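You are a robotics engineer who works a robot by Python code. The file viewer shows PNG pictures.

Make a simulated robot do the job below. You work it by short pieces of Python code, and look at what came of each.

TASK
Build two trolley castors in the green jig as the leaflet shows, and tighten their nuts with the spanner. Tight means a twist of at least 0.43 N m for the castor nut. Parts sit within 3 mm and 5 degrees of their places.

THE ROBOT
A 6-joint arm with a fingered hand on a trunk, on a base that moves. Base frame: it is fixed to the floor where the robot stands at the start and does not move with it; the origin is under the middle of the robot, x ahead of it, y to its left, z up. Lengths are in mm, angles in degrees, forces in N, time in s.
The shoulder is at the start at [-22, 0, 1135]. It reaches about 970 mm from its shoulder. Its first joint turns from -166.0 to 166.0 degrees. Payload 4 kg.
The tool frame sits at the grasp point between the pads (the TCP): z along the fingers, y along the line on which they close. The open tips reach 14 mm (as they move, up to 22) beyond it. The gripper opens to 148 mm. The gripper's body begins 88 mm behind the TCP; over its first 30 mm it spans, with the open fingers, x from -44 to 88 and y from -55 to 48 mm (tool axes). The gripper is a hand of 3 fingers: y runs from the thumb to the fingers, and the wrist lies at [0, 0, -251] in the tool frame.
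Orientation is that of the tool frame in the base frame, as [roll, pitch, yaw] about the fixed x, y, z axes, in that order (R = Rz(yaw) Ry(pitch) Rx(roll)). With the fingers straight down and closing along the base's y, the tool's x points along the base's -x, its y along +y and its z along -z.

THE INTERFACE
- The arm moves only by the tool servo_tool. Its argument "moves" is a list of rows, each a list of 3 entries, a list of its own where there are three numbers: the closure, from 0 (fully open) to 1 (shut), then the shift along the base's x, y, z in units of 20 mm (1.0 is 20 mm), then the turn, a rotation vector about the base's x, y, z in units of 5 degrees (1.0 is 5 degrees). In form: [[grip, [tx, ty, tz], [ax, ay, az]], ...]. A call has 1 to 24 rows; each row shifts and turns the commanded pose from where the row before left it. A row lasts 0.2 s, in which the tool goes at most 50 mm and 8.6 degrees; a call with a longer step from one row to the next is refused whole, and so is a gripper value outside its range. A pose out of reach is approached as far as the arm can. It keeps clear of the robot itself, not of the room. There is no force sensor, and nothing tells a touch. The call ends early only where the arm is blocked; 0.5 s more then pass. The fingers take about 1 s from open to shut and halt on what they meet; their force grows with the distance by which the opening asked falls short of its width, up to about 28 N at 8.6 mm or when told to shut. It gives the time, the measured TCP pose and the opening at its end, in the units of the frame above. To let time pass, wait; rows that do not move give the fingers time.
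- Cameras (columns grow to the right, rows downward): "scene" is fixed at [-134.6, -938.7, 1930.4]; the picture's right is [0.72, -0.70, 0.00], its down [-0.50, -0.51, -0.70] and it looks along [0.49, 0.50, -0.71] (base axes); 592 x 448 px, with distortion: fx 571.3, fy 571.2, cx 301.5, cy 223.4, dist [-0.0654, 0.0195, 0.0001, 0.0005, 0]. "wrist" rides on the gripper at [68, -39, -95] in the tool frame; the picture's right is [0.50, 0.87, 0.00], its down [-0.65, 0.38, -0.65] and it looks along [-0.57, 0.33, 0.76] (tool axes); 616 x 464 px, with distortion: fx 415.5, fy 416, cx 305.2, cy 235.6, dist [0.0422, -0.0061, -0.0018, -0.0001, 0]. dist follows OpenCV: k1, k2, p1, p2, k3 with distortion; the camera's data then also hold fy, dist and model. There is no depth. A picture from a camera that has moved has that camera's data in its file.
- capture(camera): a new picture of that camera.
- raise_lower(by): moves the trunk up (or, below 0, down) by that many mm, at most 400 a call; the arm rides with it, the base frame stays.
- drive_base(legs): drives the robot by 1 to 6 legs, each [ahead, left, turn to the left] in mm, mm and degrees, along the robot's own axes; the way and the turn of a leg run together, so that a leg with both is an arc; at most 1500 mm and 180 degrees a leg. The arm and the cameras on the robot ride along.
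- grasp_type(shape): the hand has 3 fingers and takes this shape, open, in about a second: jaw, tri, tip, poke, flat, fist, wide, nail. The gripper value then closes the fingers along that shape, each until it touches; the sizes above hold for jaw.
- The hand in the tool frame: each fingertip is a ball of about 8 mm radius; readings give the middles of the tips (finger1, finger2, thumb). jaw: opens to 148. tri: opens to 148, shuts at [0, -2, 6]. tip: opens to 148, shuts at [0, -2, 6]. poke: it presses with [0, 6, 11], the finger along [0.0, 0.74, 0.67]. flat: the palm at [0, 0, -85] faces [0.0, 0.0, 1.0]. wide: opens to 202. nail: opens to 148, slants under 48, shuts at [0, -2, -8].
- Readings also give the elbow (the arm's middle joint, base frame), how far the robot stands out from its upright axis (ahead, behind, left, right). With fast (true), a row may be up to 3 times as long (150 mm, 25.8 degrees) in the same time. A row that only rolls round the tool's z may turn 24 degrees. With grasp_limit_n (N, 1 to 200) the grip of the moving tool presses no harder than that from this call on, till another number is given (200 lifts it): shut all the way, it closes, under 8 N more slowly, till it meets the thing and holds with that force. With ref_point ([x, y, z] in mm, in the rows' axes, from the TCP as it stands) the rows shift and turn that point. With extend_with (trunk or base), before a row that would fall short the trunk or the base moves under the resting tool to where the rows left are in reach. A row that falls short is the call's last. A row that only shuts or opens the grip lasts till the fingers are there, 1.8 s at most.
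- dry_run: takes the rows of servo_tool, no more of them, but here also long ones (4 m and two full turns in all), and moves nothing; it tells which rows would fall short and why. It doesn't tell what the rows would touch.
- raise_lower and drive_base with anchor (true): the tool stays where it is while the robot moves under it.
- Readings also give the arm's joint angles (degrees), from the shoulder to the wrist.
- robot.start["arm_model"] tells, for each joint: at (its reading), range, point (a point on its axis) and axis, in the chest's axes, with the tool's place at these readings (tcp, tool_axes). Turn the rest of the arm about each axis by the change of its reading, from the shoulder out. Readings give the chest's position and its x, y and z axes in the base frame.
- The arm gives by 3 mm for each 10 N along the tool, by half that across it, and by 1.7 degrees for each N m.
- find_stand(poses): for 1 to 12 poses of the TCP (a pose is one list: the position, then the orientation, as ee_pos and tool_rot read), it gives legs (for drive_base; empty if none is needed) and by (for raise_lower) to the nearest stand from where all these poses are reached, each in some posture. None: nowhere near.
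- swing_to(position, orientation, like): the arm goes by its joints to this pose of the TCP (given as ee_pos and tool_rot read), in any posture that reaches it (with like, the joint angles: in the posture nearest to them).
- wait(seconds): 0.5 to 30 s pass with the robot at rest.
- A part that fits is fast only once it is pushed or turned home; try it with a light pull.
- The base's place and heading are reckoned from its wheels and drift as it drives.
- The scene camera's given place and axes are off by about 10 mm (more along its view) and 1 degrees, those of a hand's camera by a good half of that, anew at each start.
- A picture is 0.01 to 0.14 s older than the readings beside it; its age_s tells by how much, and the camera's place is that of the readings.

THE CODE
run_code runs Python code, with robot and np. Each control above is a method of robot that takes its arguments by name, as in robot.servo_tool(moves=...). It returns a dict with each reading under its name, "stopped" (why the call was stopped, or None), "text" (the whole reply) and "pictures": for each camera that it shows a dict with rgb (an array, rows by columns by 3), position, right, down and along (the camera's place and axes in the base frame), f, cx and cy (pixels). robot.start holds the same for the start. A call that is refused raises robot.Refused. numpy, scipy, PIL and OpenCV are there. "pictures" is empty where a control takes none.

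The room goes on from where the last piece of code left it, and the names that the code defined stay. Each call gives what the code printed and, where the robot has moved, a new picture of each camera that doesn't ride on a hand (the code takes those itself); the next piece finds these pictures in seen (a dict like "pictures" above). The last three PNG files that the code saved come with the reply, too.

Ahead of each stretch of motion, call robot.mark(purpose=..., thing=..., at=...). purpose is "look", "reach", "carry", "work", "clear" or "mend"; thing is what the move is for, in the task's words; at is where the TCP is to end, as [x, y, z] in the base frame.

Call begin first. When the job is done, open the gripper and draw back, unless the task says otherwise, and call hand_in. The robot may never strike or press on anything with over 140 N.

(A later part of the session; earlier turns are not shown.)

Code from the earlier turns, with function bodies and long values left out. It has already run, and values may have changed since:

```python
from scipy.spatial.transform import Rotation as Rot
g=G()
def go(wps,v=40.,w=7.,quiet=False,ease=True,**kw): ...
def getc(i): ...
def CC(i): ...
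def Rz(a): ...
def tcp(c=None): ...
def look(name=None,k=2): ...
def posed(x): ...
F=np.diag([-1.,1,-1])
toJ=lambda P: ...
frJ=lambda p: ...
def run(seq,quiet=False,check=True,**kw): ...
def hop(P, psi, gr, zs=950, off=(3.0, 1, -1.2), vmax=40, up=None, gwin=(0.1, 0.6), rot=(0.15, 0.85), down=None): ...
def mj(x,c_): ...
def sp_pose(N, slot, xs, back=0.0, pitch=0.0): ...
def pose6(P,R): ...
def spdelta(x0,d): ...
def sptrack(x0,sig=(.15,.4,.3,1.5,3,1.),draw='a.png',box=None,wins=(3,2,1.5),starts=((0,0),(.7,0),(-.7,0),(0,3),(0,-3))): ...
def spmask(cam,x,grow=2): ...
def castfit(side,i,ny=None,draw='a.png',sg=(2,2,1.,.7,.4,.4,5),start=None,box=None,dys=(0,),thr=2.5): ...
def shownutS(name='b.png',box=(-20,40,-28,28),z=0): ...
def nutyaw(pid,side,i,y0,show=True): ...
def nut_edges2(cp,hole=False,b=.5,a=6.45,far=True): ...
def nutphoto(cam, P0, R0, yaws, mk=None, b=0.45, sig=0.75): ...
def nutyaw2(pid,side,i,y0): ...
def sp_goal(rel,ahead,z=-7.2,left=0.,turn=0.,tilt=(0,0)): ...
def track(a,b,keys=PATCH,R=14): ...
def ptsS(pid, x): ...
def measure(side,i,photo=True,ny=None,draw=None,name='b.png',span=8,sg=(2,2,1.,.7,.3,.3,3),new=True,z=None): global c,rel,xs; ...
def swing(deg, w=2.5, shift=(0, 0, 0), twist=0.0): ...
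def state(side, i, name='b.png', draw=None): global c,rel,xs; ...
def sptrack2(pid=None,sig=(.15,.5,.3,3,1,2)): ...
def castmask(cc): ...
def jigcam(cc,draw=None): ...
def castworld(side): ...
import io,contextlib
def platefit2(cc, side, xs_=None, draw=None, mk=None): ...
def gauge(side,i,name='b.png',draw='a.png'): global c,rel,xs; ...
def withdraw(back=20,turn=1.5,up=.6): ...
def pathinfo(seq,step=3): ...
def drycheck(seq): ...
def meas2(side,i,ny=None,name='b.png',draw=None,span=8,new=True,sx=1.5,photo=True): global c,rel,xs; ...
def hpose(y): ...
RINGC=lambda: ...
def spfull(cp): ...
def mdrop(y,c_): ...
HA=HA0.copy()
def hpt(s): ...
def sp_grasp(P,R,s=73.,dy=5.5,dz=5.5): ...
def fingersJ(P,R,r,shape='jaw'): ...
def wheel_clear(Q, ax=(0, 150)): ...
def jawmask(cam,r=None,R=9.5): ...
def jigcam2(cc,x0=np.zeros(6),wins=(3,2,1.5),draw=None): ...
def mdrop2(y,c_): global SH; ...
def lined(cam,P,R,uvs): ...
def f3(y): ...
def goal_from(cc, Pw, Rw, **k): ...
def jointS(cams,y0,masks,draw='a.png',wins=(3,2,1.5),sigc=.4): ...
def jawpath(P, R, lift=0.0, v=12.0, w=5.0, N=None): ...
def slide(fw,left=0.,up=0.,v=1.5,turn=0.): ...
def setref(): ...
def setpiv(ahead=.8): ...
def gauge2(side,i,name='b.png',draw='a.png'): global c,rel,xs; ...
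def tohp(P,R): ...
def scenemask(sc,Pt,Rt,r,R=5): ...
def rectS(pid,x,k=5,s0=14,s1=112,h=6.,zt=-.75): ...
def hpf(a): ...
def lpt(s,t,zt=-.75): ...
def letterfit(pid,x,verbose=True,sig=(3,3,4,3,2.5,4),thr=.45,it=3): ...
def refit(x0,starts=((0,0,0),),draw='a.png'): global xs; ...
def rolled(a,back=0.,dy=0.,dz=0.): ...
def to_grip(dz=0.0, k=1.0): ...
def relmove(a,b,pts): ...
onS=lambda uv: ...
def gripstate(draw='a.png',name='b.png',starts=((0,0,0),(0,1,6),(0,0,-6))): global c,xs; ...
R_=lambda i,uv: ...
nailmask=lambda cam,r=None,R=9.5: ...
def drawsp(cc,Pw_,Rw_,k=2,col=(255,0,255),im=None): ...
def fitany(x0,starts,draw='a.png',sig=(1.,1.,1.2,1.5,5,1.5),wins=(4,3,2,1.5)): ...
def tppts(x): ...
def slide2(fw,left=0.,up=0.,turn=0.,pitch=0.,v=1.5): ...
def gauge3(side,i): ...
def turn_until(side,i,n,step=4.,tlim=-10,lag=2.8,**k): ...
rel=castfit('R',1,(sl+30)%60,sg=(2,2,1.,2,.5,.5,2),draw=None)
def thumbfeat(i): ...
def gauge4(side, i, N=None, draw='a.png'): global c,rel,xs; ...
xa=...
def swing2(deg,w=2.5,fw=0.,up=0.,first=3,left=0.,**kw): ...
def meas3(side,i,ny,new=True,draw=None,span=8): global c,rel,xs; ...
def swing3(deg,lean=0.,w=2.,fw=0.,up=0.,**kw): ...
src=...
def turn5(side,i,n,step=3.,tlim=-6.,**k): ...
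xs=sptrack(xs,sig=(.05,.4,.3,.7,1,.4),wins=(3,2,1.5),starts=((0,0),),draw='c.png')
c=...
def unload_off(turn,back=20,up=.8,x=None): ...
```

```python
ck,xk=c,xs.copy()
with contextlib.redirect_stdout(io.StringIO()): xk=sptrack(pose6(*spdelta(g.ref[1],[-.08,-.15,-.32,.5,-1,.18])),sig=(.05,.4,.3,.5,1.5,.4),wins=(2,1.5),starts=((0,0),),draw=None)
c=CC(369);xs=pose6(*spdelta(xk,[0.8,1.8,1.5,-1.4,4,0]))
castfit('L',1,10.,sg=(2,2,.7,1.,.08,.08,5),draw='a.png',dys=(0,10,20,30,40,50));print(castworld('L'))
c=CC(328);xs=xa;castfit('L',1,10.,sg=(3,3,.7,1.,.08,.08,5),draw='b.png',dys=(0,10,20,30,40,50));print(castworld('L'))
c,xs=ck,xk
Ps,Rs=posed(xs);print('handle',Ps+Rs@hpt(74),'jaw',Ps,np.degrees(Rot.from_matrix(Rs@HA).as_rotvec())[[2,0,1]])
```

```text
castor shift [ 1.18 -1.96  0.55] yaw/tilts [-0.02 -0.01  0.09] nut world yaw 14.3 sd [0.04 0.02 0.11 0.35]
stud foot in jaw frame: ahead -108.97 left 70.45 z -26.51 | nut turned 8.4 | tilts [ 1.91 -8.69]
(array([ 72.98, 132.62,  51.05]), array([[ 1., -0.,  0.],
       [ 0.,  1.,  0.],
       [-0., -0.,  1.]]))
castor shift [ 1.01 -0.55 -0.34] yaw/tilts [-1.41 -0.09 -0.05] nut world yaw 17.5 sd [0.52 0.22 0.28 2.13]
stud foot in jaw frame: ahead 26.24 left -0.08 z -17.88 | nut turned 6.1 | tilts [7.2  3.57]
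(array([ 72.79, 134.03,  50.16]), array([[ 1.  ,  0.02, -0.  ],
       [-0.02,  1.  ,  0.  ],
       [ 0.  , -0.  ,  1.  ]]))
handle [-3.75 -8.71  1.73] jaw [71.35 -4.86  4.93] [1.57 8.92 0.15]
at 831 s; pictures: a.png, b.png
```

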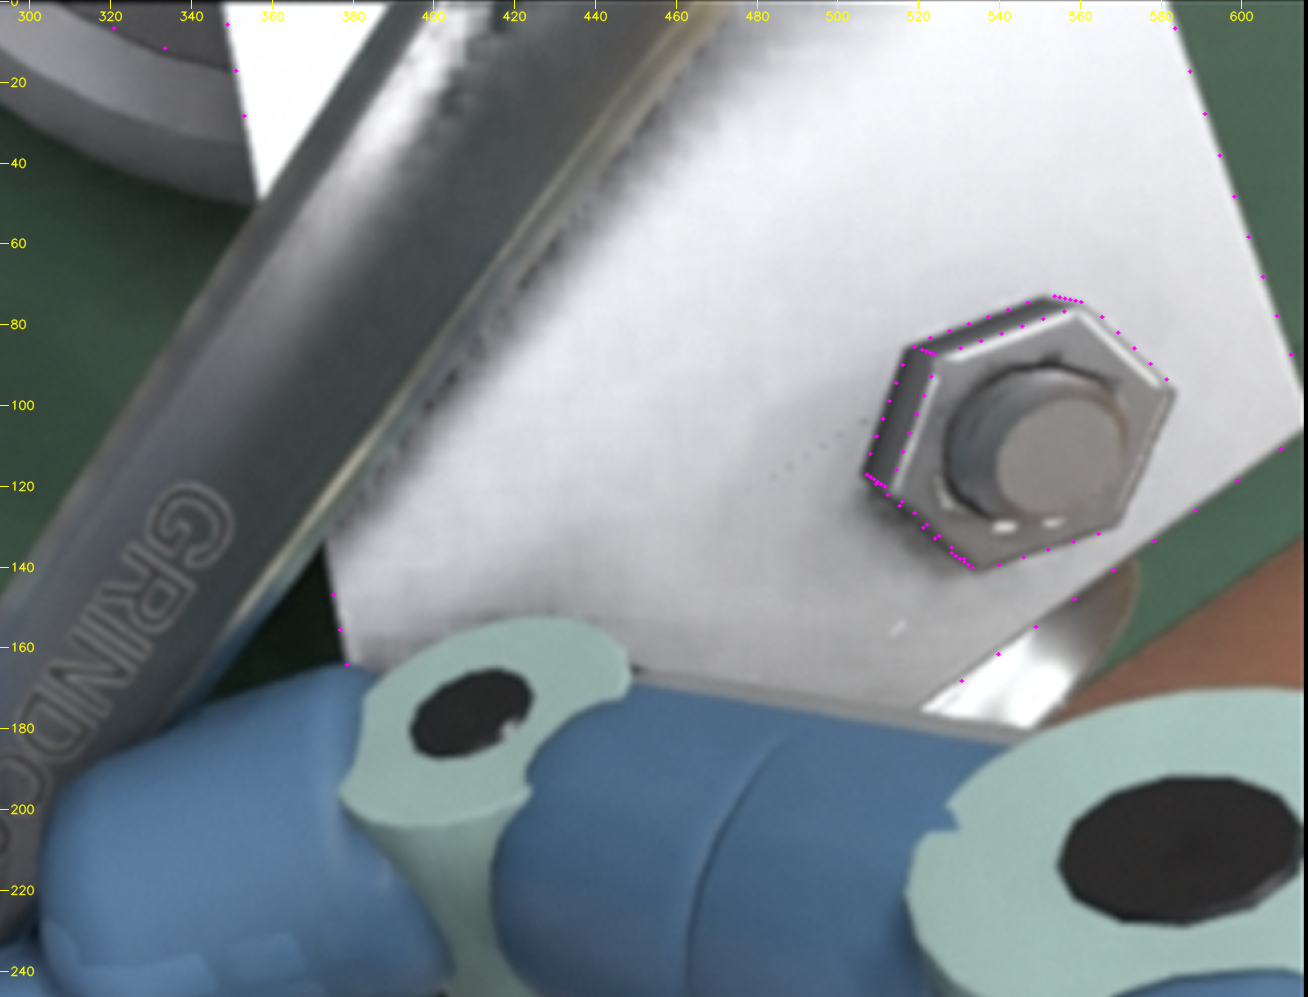

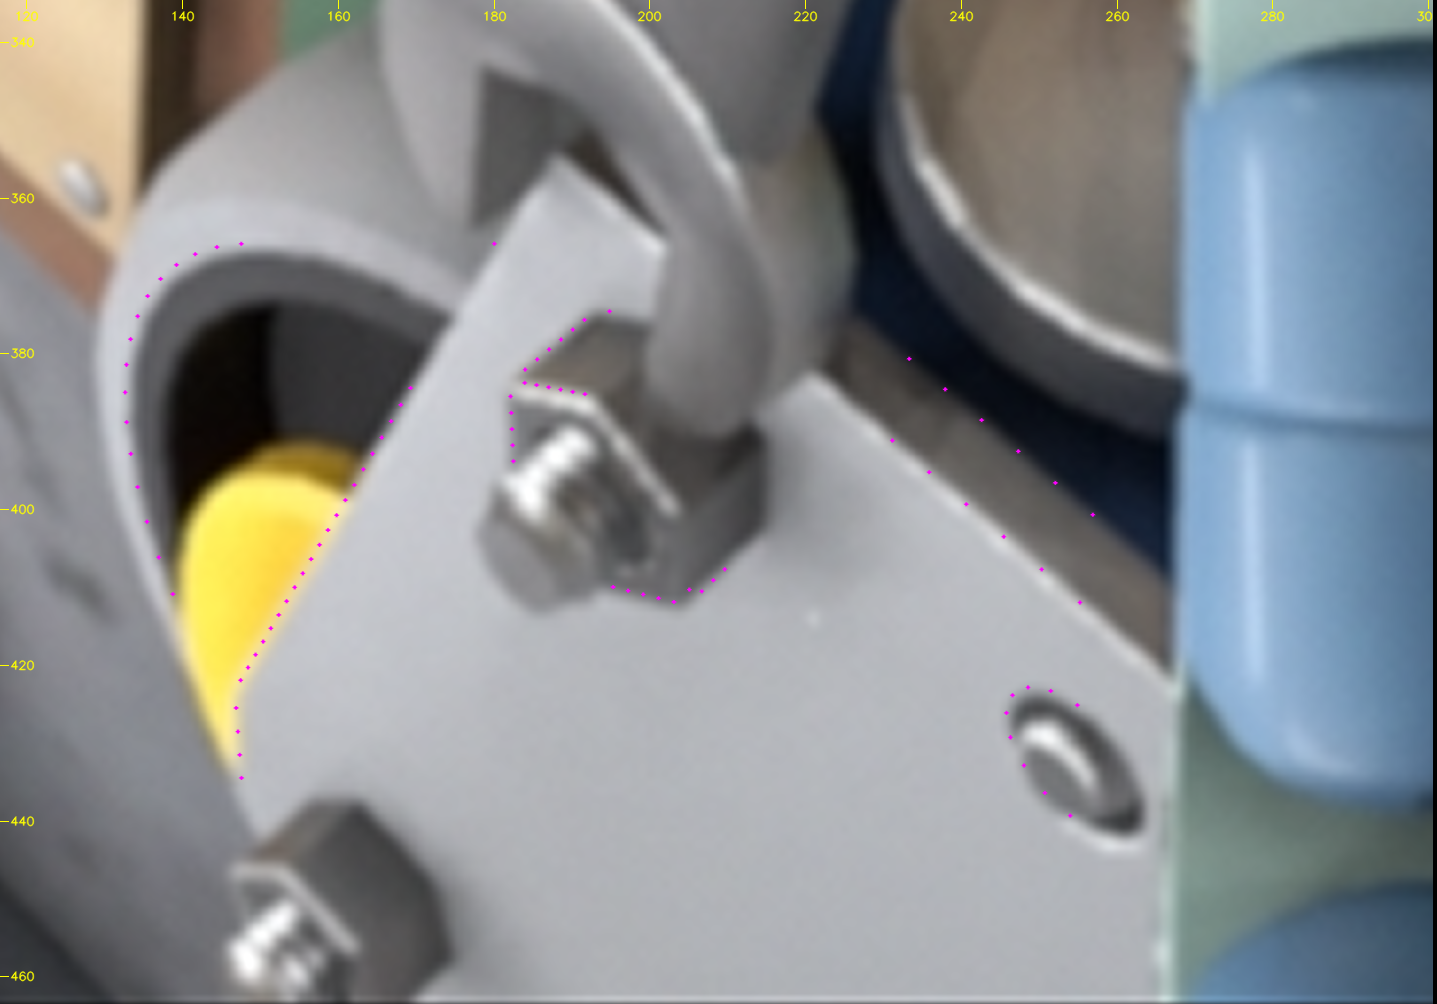

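```python
al=110.7;slot=al+195
P,R=sp_pose(frJ(np.array([72.8,133.7,50.7+9.5])),slot,xs,back=21,pitch=7.5)
seq=hop(P,R,1.,zs=943,off=(.5,-.3,-2.5),vmax=22,up=16,down=12);print(len(seq));pathinfo(seq,1)
Ps,Rs=posed(xs);JJ=np.array([toJ(p+g.off+r@F@Ps) for p,r,_ in seq]);k=(JJ[:,1]>20)&(JJ[:,1]<146);print(JJ[k,2].min());assert JJ[k,2].min()>73
robot.mark(purpose='carry',thing='spanner to the left castor\'s rear nut (check it is tight)',at=[float(v) for v in P])
q=run(seq,quiet=True);print(q['fingertips'],q['width'],q['joint angles'])
c=look()
xs=sptrack(xs,sig=(.05,.4,.3,.7,1,.4),wins=(3,2,1.5),starts=((0,0),),draw='c.png');setref();g.free=c['id']
meas3('L',1,14.3,new=False,draw='a.png')
```

```text
10
tcp [66. 76. 71.] jaw [67.  5. 67.] ring [ 54. 153.  86.] wrist [129.  47. 312.] cam [ 49. 129. 181.]
tcp [65. 81. 79.] jaw [66. 10. 75.] ring [ 53. 158.  93.] wrist [128.  52. 320.] cam [ 48. 134. 189.]
tcp [ 62. 103.  79.] jaw [64. 31. 75.] ring [ 48. 179.  93.] wrist [124.  75. 320.] cam [ 42. 155. 188.]
tcp [ 58. 124.  79.] jaw [63. 53. 75.] ring [ 41. 200.  93.] wrist [120.  99. 321.] cam [ 35. 176. 188.]
tcp [ 54. 146.  79.] jaw [64. 75. 75.] ring [ 33. 221.  93.] wrist [115. 125. 321.] cam [ 28. 196. 188.]
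tcp [ 51. 167.  79.] jaw [64. 97. 75.] ring [ 25. 241.  92.] wrist [109. 150. 322.] cam [ 20. 216. 187.]
tcp [ 47. 189.  78.] jaw [ 64. 119.  76.] ring [ 18. 261.  92.] wrist [104. 174. 323.] cam [ 13. 237. 187.]
tcp [ 44. 210.  78.] jaw [ 62. 141.  75.] ring [ 12. 282.  91.] wrist [ 99. 197. 323.] cam [  8. 257. 186.]
tcp [ 42. 220.  73.] jaw [ 61. 151.  71.] ring [ 10. 291.  86.] wrist [ 97. 207. 318.] cam [  6. 266. 182.]
tcp [ 42. 220.  66.] jaw [ 61. 151.  63.] ring [ 10. 291.  79.] wrist [ 97. 207. 310.] cam [  6. 266. 174.]
tcp [ 42. 220.  66.] jaw [ 61. 151.  63.] ring [ 10. 291.  79.] wrist [ 97. 207. 310.] cam [  6. 266. 174.]
74.95252501144228
[[7.2, 4.5, -9.4], [-4.9, 5.4, -9.8], [0.2, -19.1, -6.1]] 7.9 [-22.4, 21.8, 0.0, 118.2, 7.4, 44.4, -1.5]
pic 417 tcp [617.26 -49.22 935.19] off [ 2.68  1.39 -1.73] rot [ 0.24 -0.18 -0.43] tips [ 8.49  7.29 19.1 ] [-9.4 -9.8 -6.1]
spanner vs first hold: shift [-0.01 -2.78 67.08] yaw roll pitch [1.55 9.6  0.66] score 529
417 -> 417 13(-0.00 -0.00|1.00) MBE(-0.00 -0.01|1.00) G(0.01 0.01|1.00) slot(0.01 0.01|1.00) thumbpin(0.00 0.00|1.00) f1pin(-0.00 0.00|1.00) f2(-0.05 0.00|1.00)
spanner in grip: shift [ 0.    0.   -0.01] yaw roll pitch [-0.01 -0.01 -0.  ] ['13', 'MBE', 'G']
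castor shift [ 1.89 -1.15 -0.26] yaw/tilts [-0.89 -0.2   0.02] nut world yaw 17.8 sd [0.03 0.08 0.07 0.72]
stud foot in jaw frame: ahead 24.49 left -1.32 z -9.43 | nut turned 4.0 | tilts [-0.92 -8.08]
   shading: nut turned 2.3 [572. 525. 487. 465. 476. 510. 554. 605. 653.]  vs plate 38.1 nut J [ 73.68 133.44  50.24]
at 834 s; pictures: scene, c.png, a.png, b.png
```

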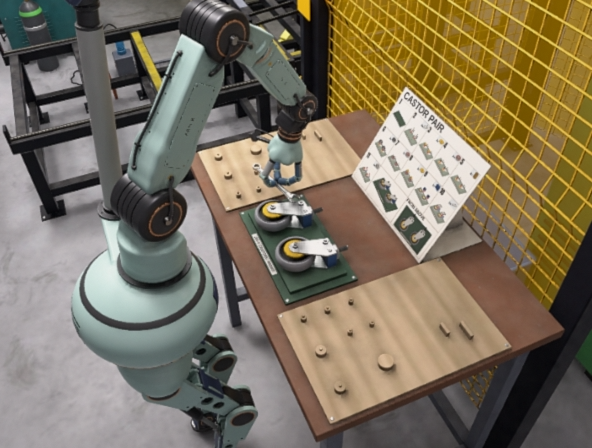

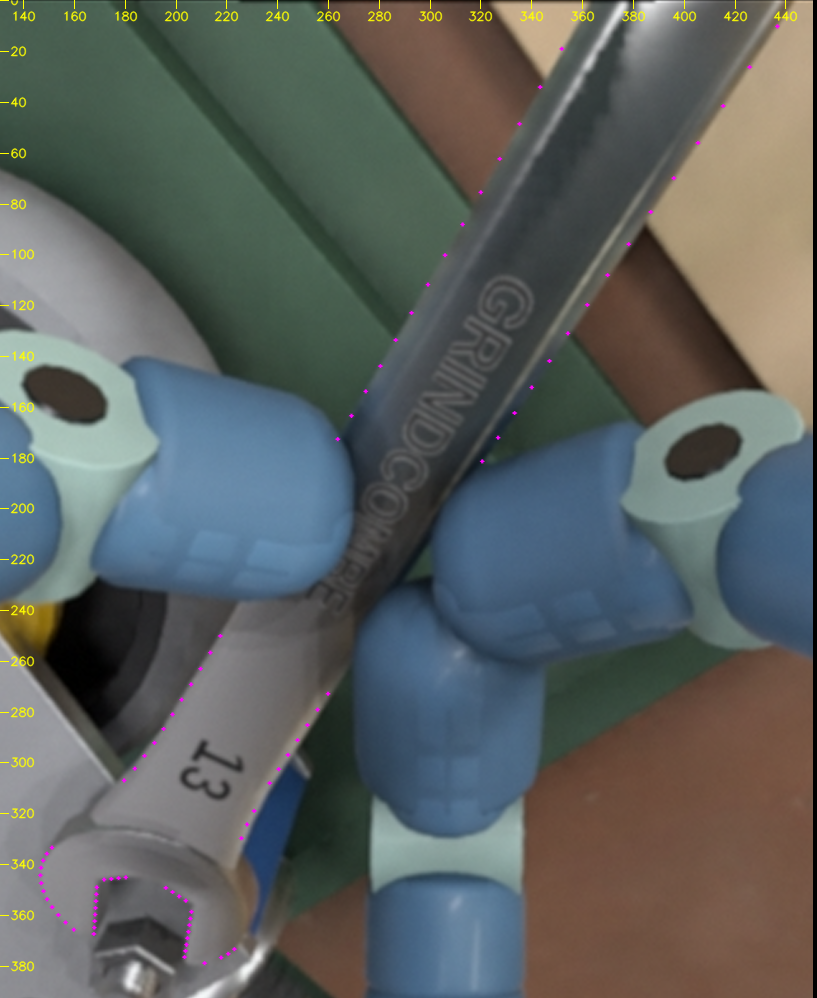

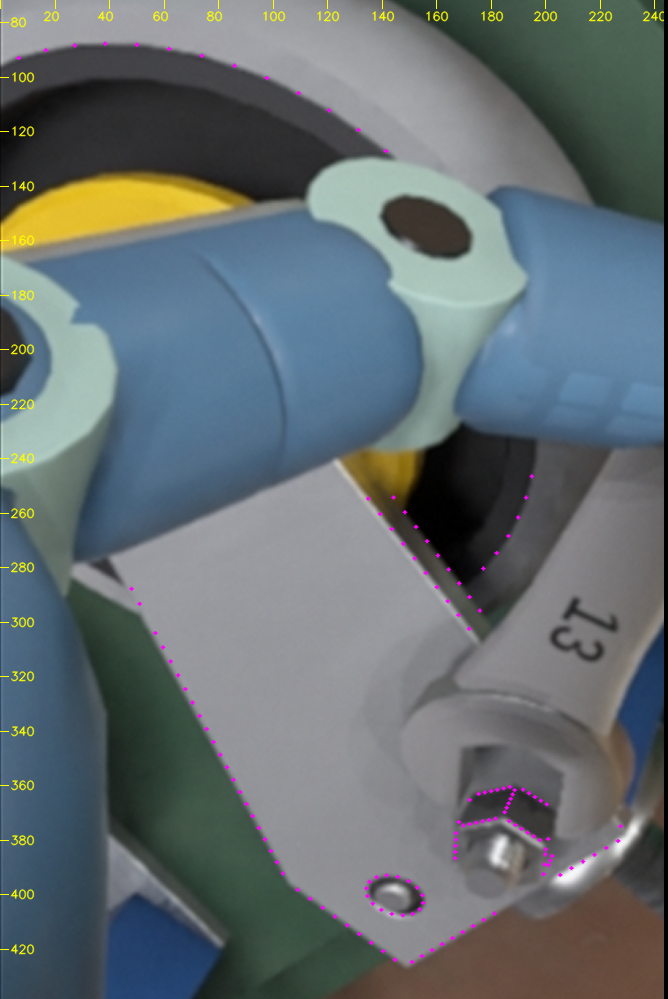

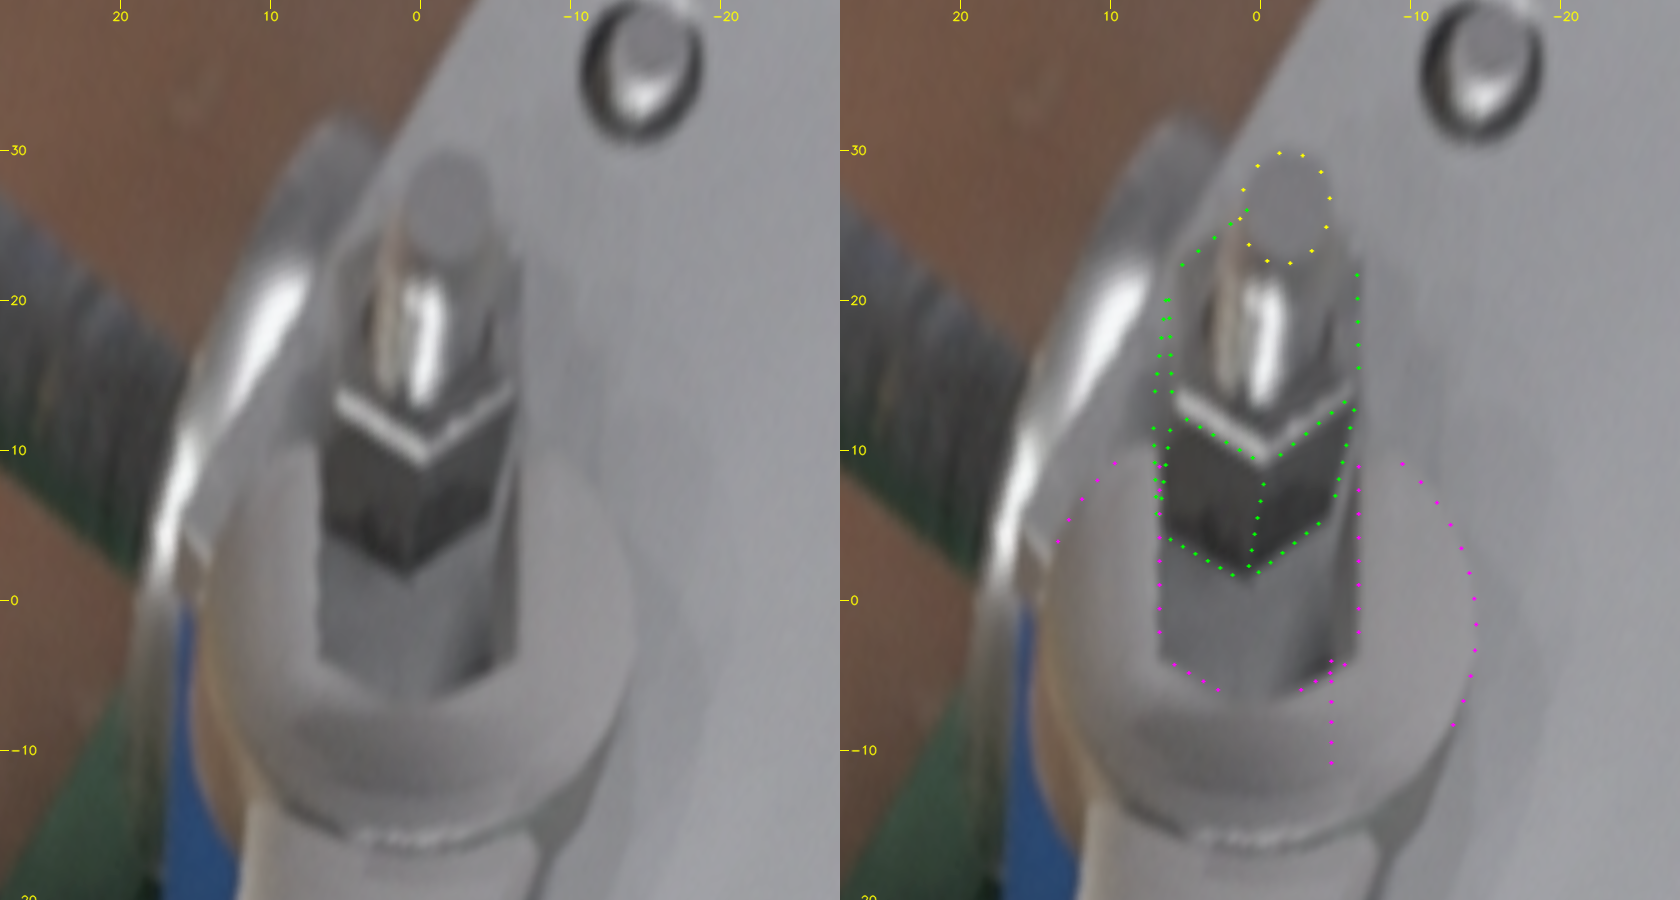

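```python
P,R=sp_goal(rel,15.6,-5.9,left=0,turn=rel[3]-1.8,tilt=(0,-8))
robot.mark(purpose='work',thing='spanner onto the left castor\'s rear nut',at=[float(v) for v in P])
go([(P,R,g.grip)],v=3.5,w=1.5,quiet=True)
meas3('L',1,16.)
ok=abs(g.turn2)<2. and abs(rel[1])<1.2 and abs(g.dsp[3])<1.5 and -7.2<rel[2]<-4.6
print('ok',ok)
if ok:
    slide2(rel[0]-8.7,left=g.dsp[3]*.9+rel[1]*.8,up=float(np.clip(rel[2]+5.9,-.8,.5)),turn=g.turn2*.6)
    meas3('L',1,16.)
    ok=rel[0]<10.3 and abs(g.turn2)<2.5 and abs(g.dsp[3])<1.8
    print('ok',ok)
    if ok:
        slide2(rel[0]-2.6,left=g.dsp[3]*.9,up=0.)
        meas3('L',1,16.)
Nw=frJ(np.array([73.,133.6,50.5]))
for i in range(417,c['id']+1):
    ck=c;c=CC(i);cc=getc(i)
    with contextlib.redirect_stdout(io.StringIO()): castfit('L',1,16.,sg=(2,2,.7,1.,.08,.08,3),draw=None)
    S=g.cast[0];Rc_=cc['cmdR']@F;az=np.arctan2(Rc_[1,0],Rc_[0,0]);l=np.array([-np.sin(az),np.cos(az),0]);f_=np.array([np.cos(az),np.sin(az),0]);e=Nw-cc['R']@F@S-cc['cmdP'];print(i,'lag %.2f fwd %.2f up %.2f'%(-e@l,e@f_,e[2]),'read %.1f'%(-(.5*(cc['P']+tcp(cc)[0])-cc['cmdP'])@l));c=ck
```

```text
pic 418 tcp [613.58 -58.7  930.09] off [ 0.79  0.14 -1.61] rot [ 0.01 -0.29 -0.49] tips [ 7.78  7.29 19.1 ] [-9.3 -9.8 -6.1]
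417 -> 418 13(1.15 0.47|0.94) MBE(-0.27 -0.34|0.93) G(-1.66 -1.44|0.87) slot(1.92 0.88|0.86) thumbpin(-0.20 -0.17|0.96) f1pin(-0.02 -0.57|0.97) f2(-0.19 -0.04|0.99)
spanner in grip: shift [-0.07 -0.17  0.01] yaw roll pitch [ 0.68  0.01 -0.03] ['13', 'MBE', 'G']
castor shift [ 0.72 -1.45 -0.36] yaw/tilts [-0.48 -0.33  0.05] nut world yaw 14.2 sd [0.04 0.07 0.06 0.56]
stud foot in jaw frame: ahead 14.37 left 0.19 z -6.70 | nut turned -2.1 | tilts [-0.26 -7.81]
   shading: nut turned -1.3 [822. 761. 696. 629. 597. 601. 642. 696. 766.]  vs plate 36.5 nut J [ 72.51 133.13  50.14]
ok True
pic 419 tcp [615.13 -63.3  928.38] off [-1.11  0.75 -2.53] rot [ 0.23  0.03 -0.13] tips [ 7.78  7.29 19.1 ] [-9.3 -9.8 -6.1]
417 -> 419 13(0.94 2.20|0.98) MBE(-0.28 -0.29|0.92) G(-2.09 -2.74|0.91) slot(1.53 3.82|0.87) thumbpin(-0.26 -0.22|0.94) f1pin(-0.02 -0.72|0.98) f2(-0.17 -0.03|0.99)
spanner in grip: shift [-0.03 -0.22 -0.09] yaw roll pitch [ 0.94 -0.04 -1.01] ['13', 'MBE', 'G']
castor shift [-0.01 -0.55 -0.49] yaw/tilts [-0.49 -0.4   0.08] nut world yaw 14.7 sd [0.04 0.06 0.06 0.91]
stud foot in jaw frame: ahead 8.26 left 0.28 z -6.90 | nut turned -1.4 | tilts [ 0.21 -7.23]
   shading: nut turned -1.8 [896. 806. 733. 700. 690. 710. 759. 837. 913.]  vs plate 35.9 nut J [ 71.77 134.03  50.01]
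ok True
pic 420 tcp [618.26 -68.98 927.84] off [-0.36  0.24 -3.07] rot [ 0.31 -0.08 -0.22] tips [ 7.78  7.29 19.1 ] [-9.3 -9.8 -6.1]
417 -> 420 13(-0.38 2.28|0.95) MBE(-0.81 0.14|0.95) G(-1.78 -2.15|0.91) slot(-1.30 2.24|0.65) thumbpin(-0.26 -0.22|0.94) f1pin(-0.45 -0.40|0.97) f2(-0.51 1.01|0.95)
spanner in grip: shift [-0.03 -0.28  0.14] yaw roll pitch [ 0.57  0.09 -1.05] ['13', 'MBE', 'G']
castor shift [ 1.75 -1.47 -0.96] yaw/tilts [-0.68 -0.25  0.12] nut world yaw 16.5 sd [0.05 0.07 0.06 2.78]
stud foot in jaw frame: ahead 3.92 left 0.32 z -7.55 | nut turned 0.9 | tilts [ 0.09 -7.06]
   shading: nut turned -0.6 [484. 430. 398. 379. 382. 414. 456. 510. 567.]  vs plate 36.8 nut J [ 73.54 133.12  49.54]
417 lag -1.95 fwd -1.87 up -1.77 read -1.2
418 lag -1.42 fwd -0.44 up -1.34 read 0.1
419 lag 0.08 fwd 0.07 up -2.27 read 1.4
420 lag 0.66 fwd -0.88 up -2.32 read 1.7
at 837 s; pictures: scene, b.png
```

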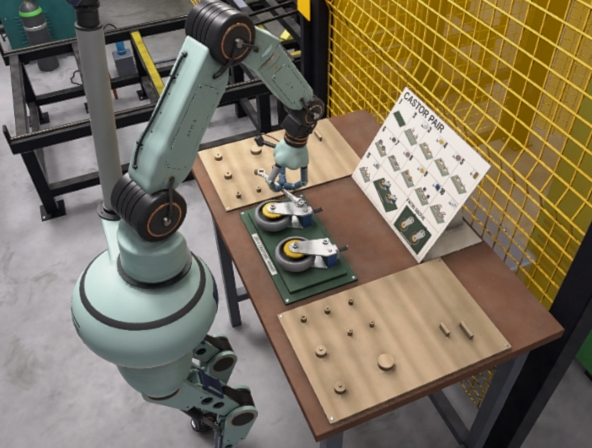

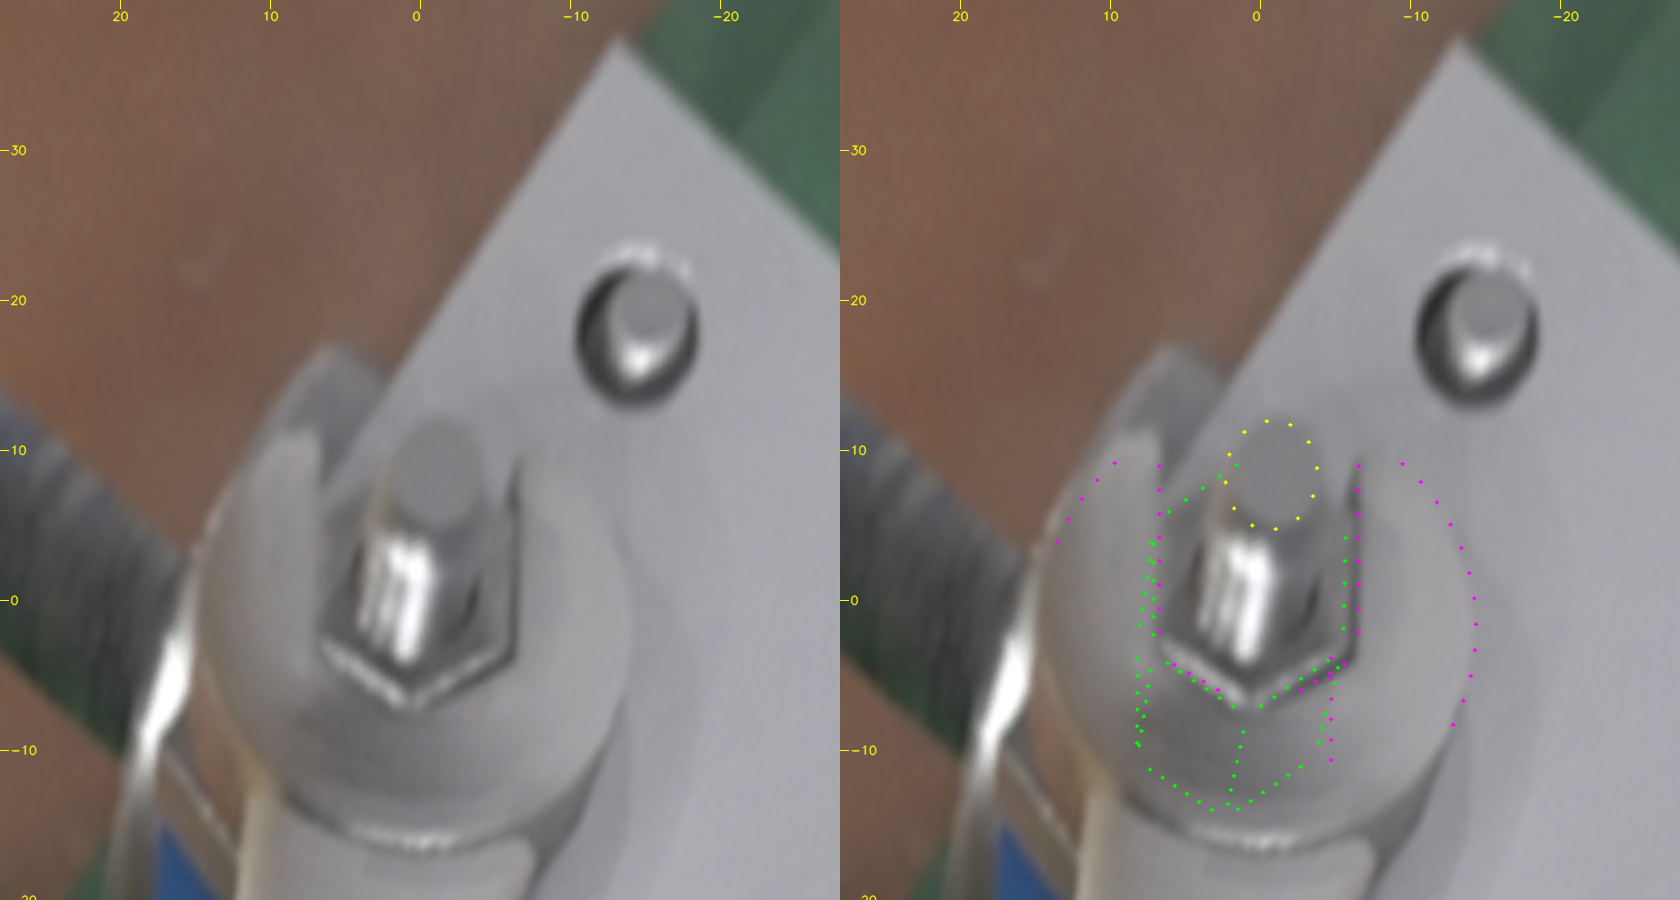

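```python
setref();setpiv(2.)
robot.mark(purpose='work',thing='tighten the left castor\'s rear nut',at=[float(v) for v in g.piv+Rz(-15)@(g.P-g.piv)])
gauge5('L',1)
turn5('L',1,6,tlim=-4.5,up=.5,lean=2.5)
```

```text
421 sw 0 az 306.9 lag nut 0.7 read 1.7 | thumb -0.3 -0.2 | grip shift -0.66 0.13 0.17 yaw -0.06 roll 2.1 pitch -0.1 | nut in jaw 4.5 -0.1 -7.9 | castor yaw -0.4 fwd -0.9 bend -3.2 ['13', 'G'] f1 [-0.4 -0.4] f2 [-0.5  1. ]
422 sw 3 az 304.2 lag nut 0.1 read 1.4 | thumb -0.9 -0.6 | grip shift -0.46 0.09 0.78 yaw 0.38 roll 2.2 pitch 1.3 | nut in jaw 2.9 -0.3 -7.9 | castor yaw -0.2 fwd 0.6 bend -3.2 ['13', 'G'] f1 [-0.9 -0.3] f2 [-0.8  1.1]
423 sw 6 az 302.2 lag nut 0.8 read 2.0 | thumb -2.7 -1.8 | grip shift -0.66 -0.52 0.53 yaw 1.24 roll 2.1 pitch 0.9 | nut in jaw 2.8 -0.2 -7.8 | castor yaw -1.0 fwd 0.9 bend -3.2 ['13', 'G'] f1 [-2.2 -1.6] f2 [-5.2  0.8]
424 sw 9 az 300.3 lag nut 2.0 read 2.9 | thumb -4.2 -2.3 | grip shift -0.96 -1.02 0.30 yaw 2.35 roll -0.5 pitch -0.5 | nut in jaw 2.1 0.4 -7.4 | castor yaw -1.1 fwd 1.9 bend -3.0 ['13', 'G'] f1 [-4.2 -1.9] f2 [-6.3  0.7]
425 sw 12 az 298.2 lag nut 2.5 read 4.1 | thumb -4.8 -2.6 | grip shift -0.78 -1.01 0.61 yaw 3.26 roll 1.2 pitch 0.3 | nut in jaw 1.1 -0.1 -6.7 | castor yaw -0.6 fwd 2.7 bend -3.0 ['13', 'G'] f1 [-4.4 -1.8] f2 [-6.3  0.6]
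stop
at 840 s; pictures: scene, a.png, b.png
```

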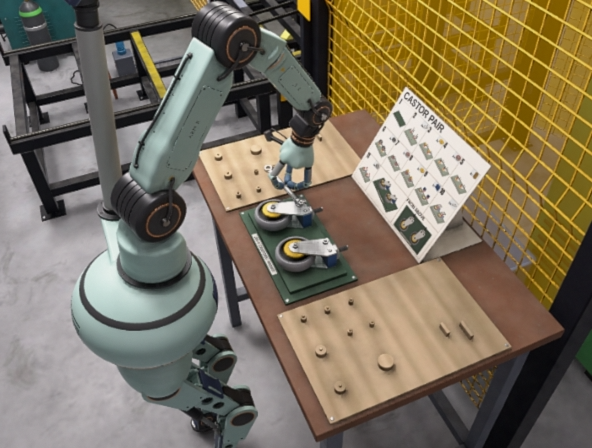

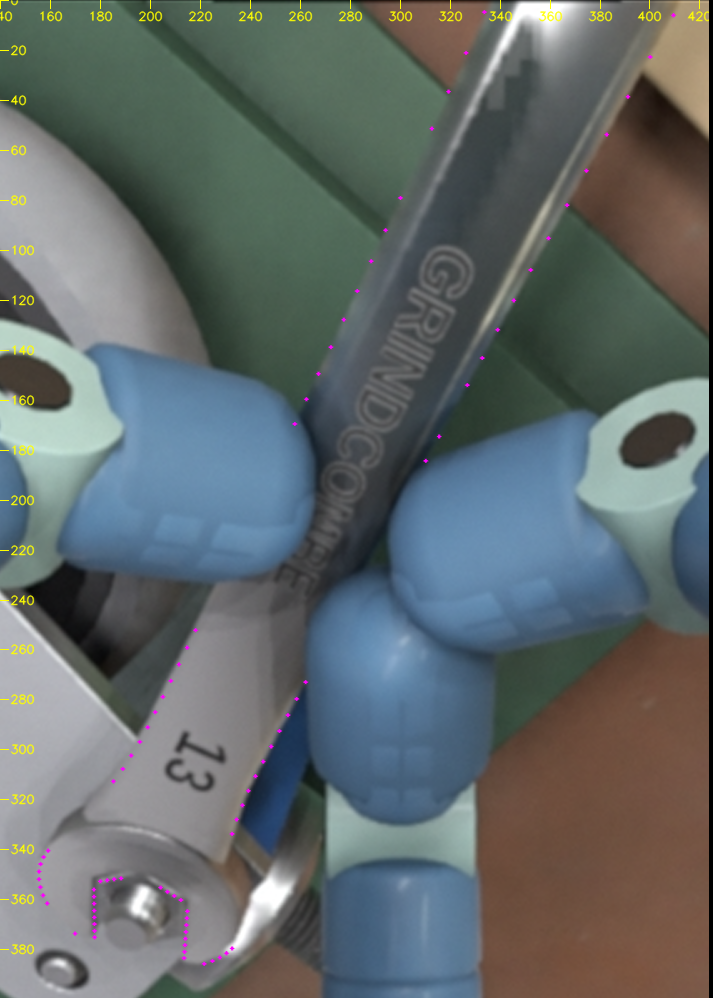

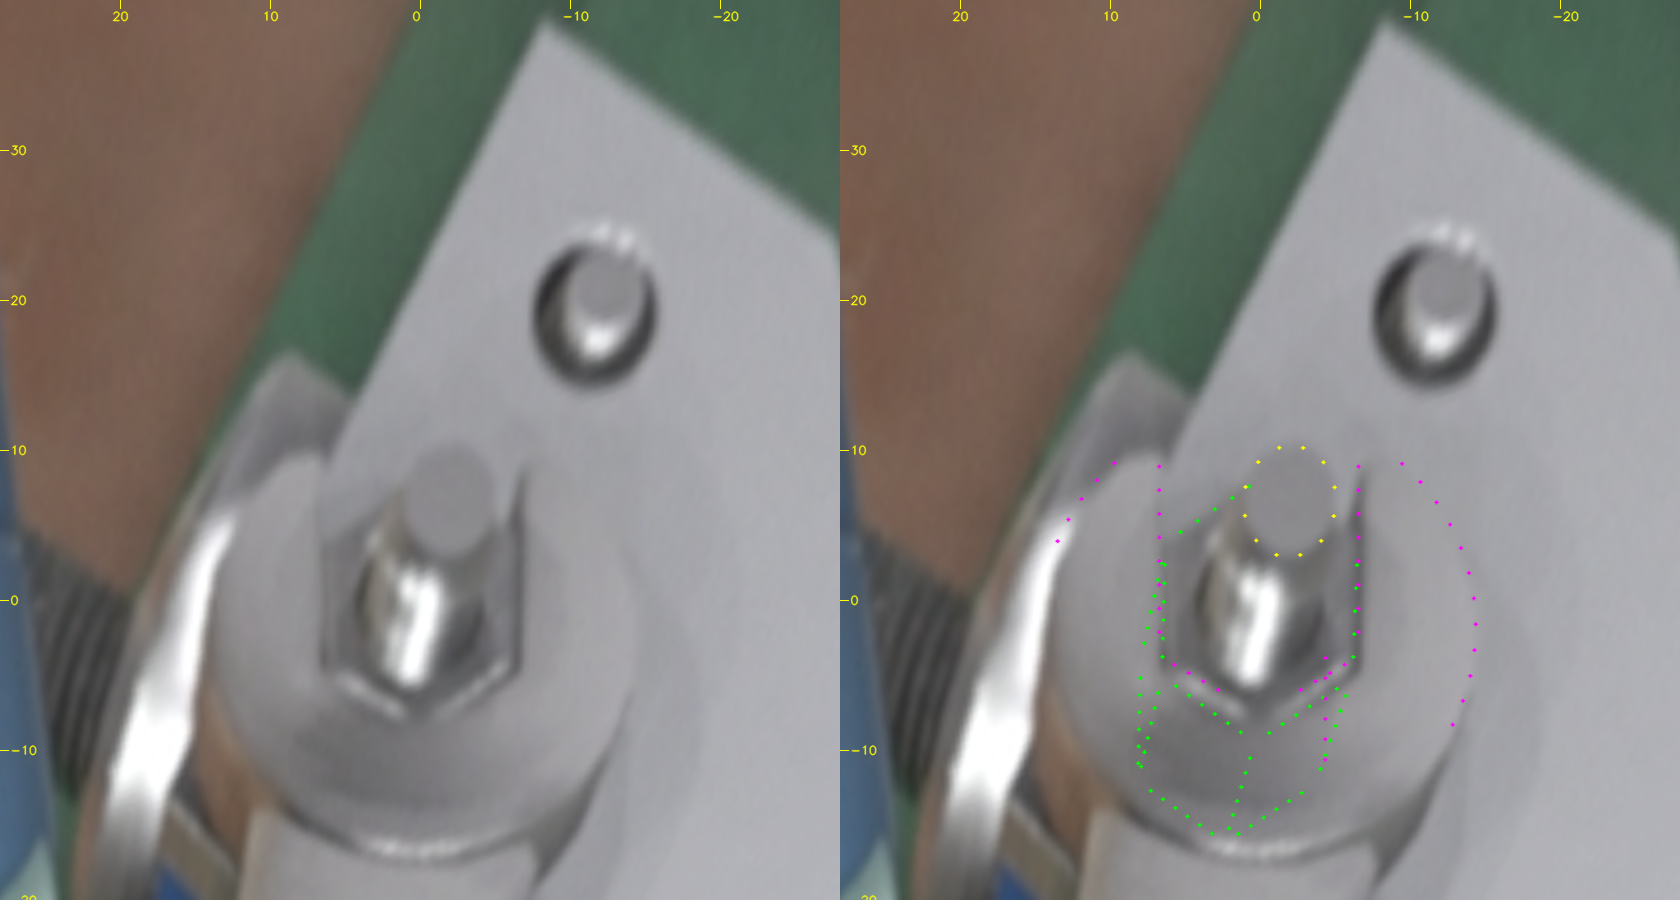

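```python
turn5('L',1,5,tlim=-6.5)
```

```text
426 sw 15 az 295.3 lag nut 2.8 read 3.5 | thumb -4.3 -2.4 | grip shift -0.76 -1.01 0.46 yaw 3.52 roll 0.3 pitch 0.5 | nut in jaw 1.4 0.1 -6.9 | castor yaw -0.6 fwd 2.6 bend -3.0 ['13', 'G'] f1 [-5.  -1.2] f2 [-6.7  0.6]
427 sw 18 az 292.5 lag nut 2.9 read 4.2 | thumb -4.9 -2.7 | grip shift -1.08 -1.18 0.43 yaw 3.13 roll -0.8 pitch 0.0 | nut in jaw 2.2 0.1 -7.7 | castor yaw -0.7 fwd 2.1 bend -3.1 ['13', 'G'] f1 [-5.4 -1.2] f2 [-6.9  0.6]
428 sw 21 az 289.4 lag nut 2.8 read 4.5 | thumb -4.9 -2.7 | grip shift -1.02 -1.17 0.41 yaw 3.47 roll -1.3 pitch -0.5 | nut in jaw 1.6 0.2 -7.3 | castor yaw -0.5 fwd 2.6 bend -3.1 ['13', 'G'] f1 [-5.4 -1.3] f2 [-6.9  0.5]
429 sw 24 az 285.6 lag nut 2.0 read 3.3 | thumb -3.2 -1.9 | grip shift -1.01 -0.78 0.22 yaw 2.60 roll -0.6 pitch 0.5 | nut in jaw 2.0 0.0 -7.6 | castor yaw -0.5 fwd 2.2 bend -3.2 ['13', 'G'] f1 [-4.8  0. ] f2 [-6.8  0.7]
430 sw 27 az 283.9 lag nut 3.2 read 4.6 | thumb -4.0 -2.3 | grip shift -1.10 -1.13 0.34 yaw 4.11 roll -0.9 pitch 0.1 | nut in jaw 1.6 0.0 -7.6 | castor yaw -0.7 fwd 2.8 bend -3.1 ['13', 'G'] f1 [-5.1 -1.1] f2 [-6.9  0.6]
at 844 s; pictures: scene, a.png, b.png
```

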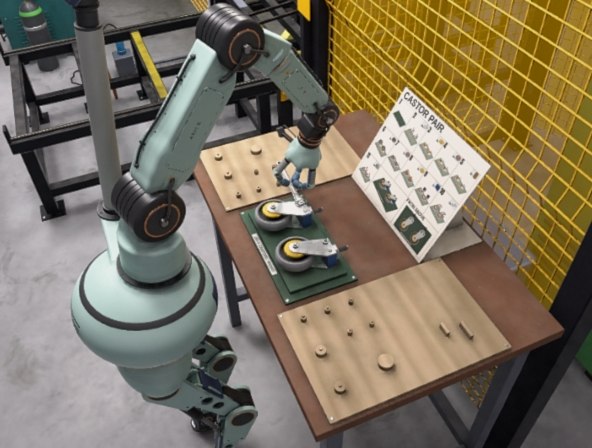

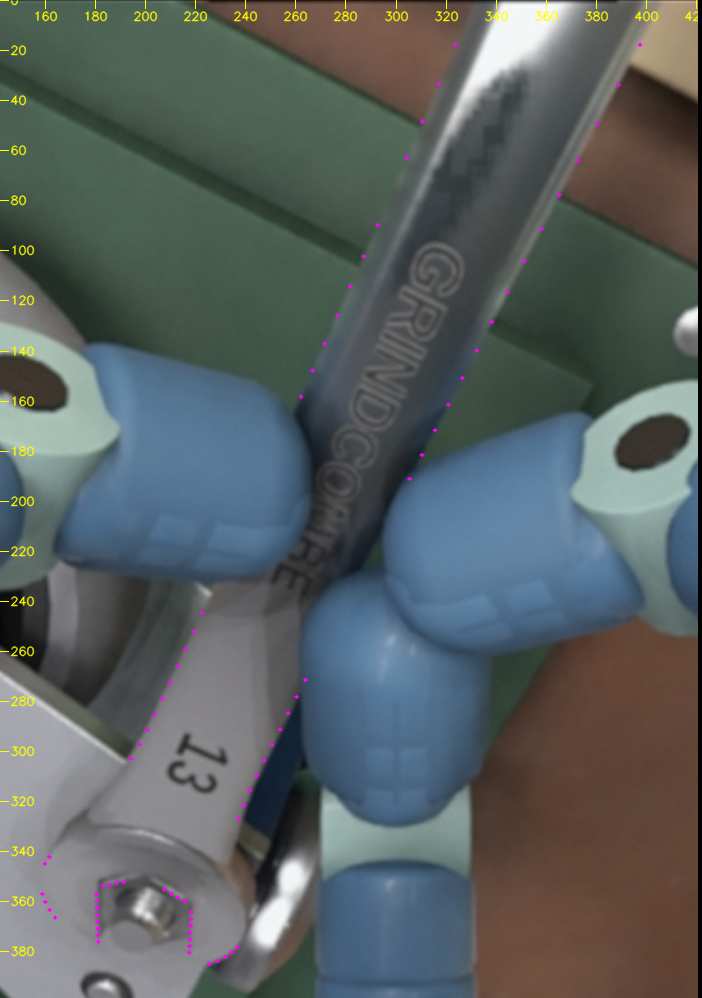

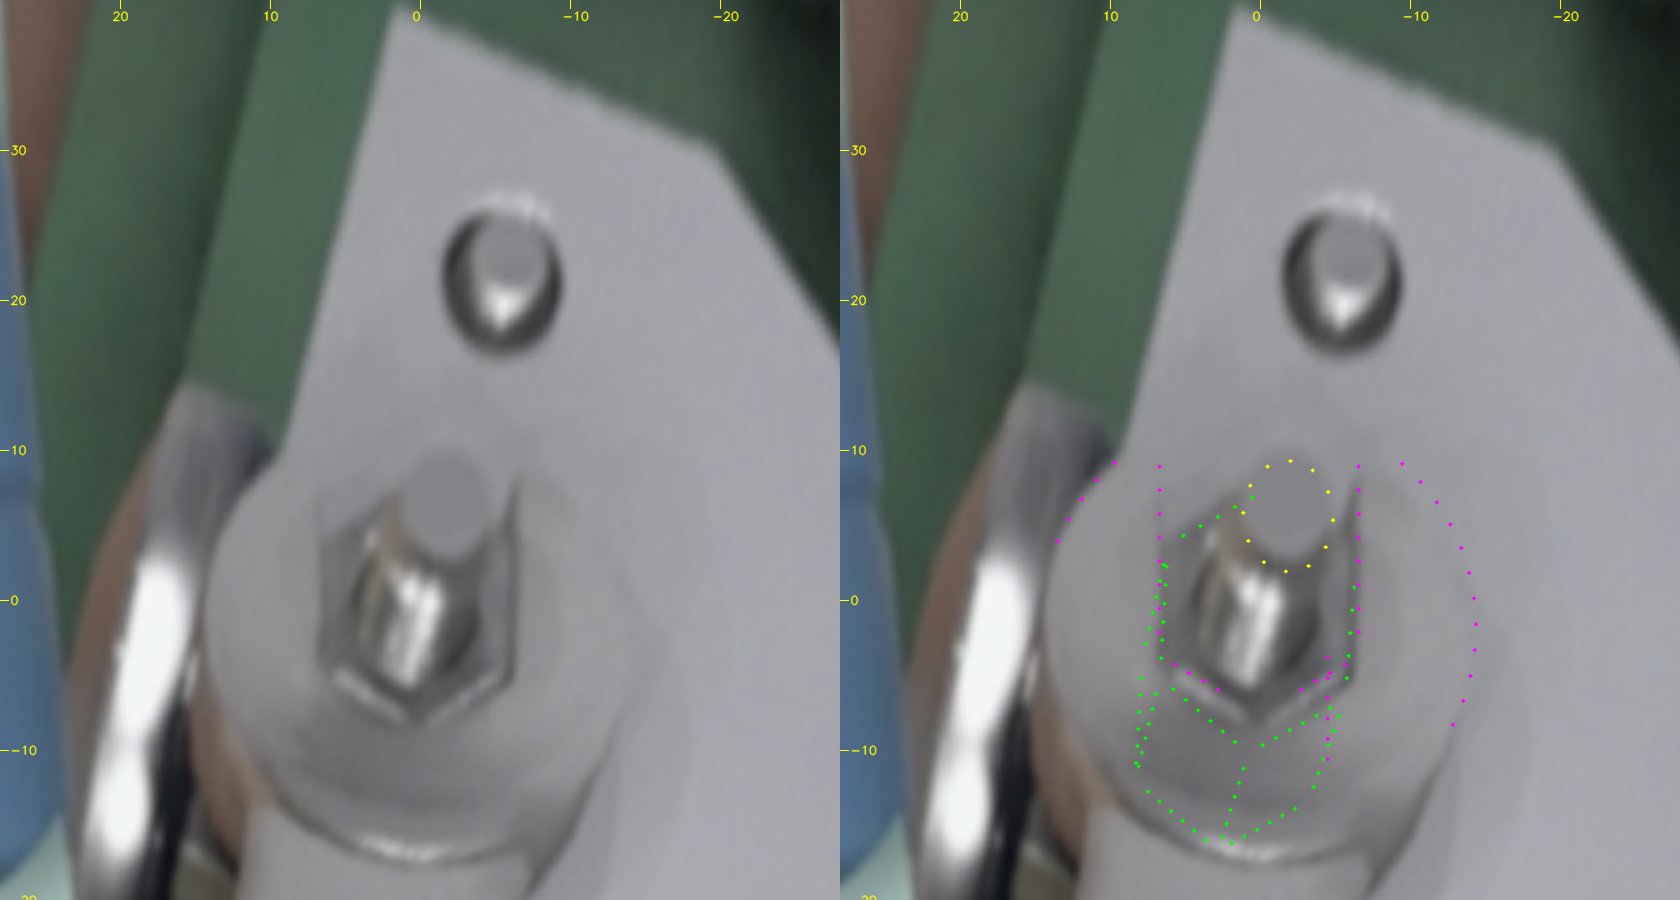

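```python
def turn6(side,i,n,step=3.,tlim=-7.5,**k):
    for _ in range(n):
        a0,t0=g.hist[-2][3],np.median([h[6] for h in g.hist[-3:]]);swing3(step,**k);k={};h=gauge5(side,i)
        if h[6]<tlim or h[6]<t0-2.6 or a0-h[3]<.5*2*step or rel[0]>5.5 or rel[2]<-9.6 or abs(h[12])>6 or h[10]<-1.2: print('stop');break
turn6('L',1,14)
```

```text
431 sw 30 az 282.0 lag nut 3.4 read 5.6 | thumb -7.6 -4.3 | grip shift -1.28 -2.20 0.14 yaw 4.92 roll -0.8 pitch -0.2 | nut in jaw 1.3 0.0 -7.2 | castor yaw -0.5 fwd 3.3 bend -3.1 ['13', 'G'] f1 [-6.  -1.6] f2 [-7.2  0.6]
stop
at 845 s; pictures: scene, a.png, b.png
```

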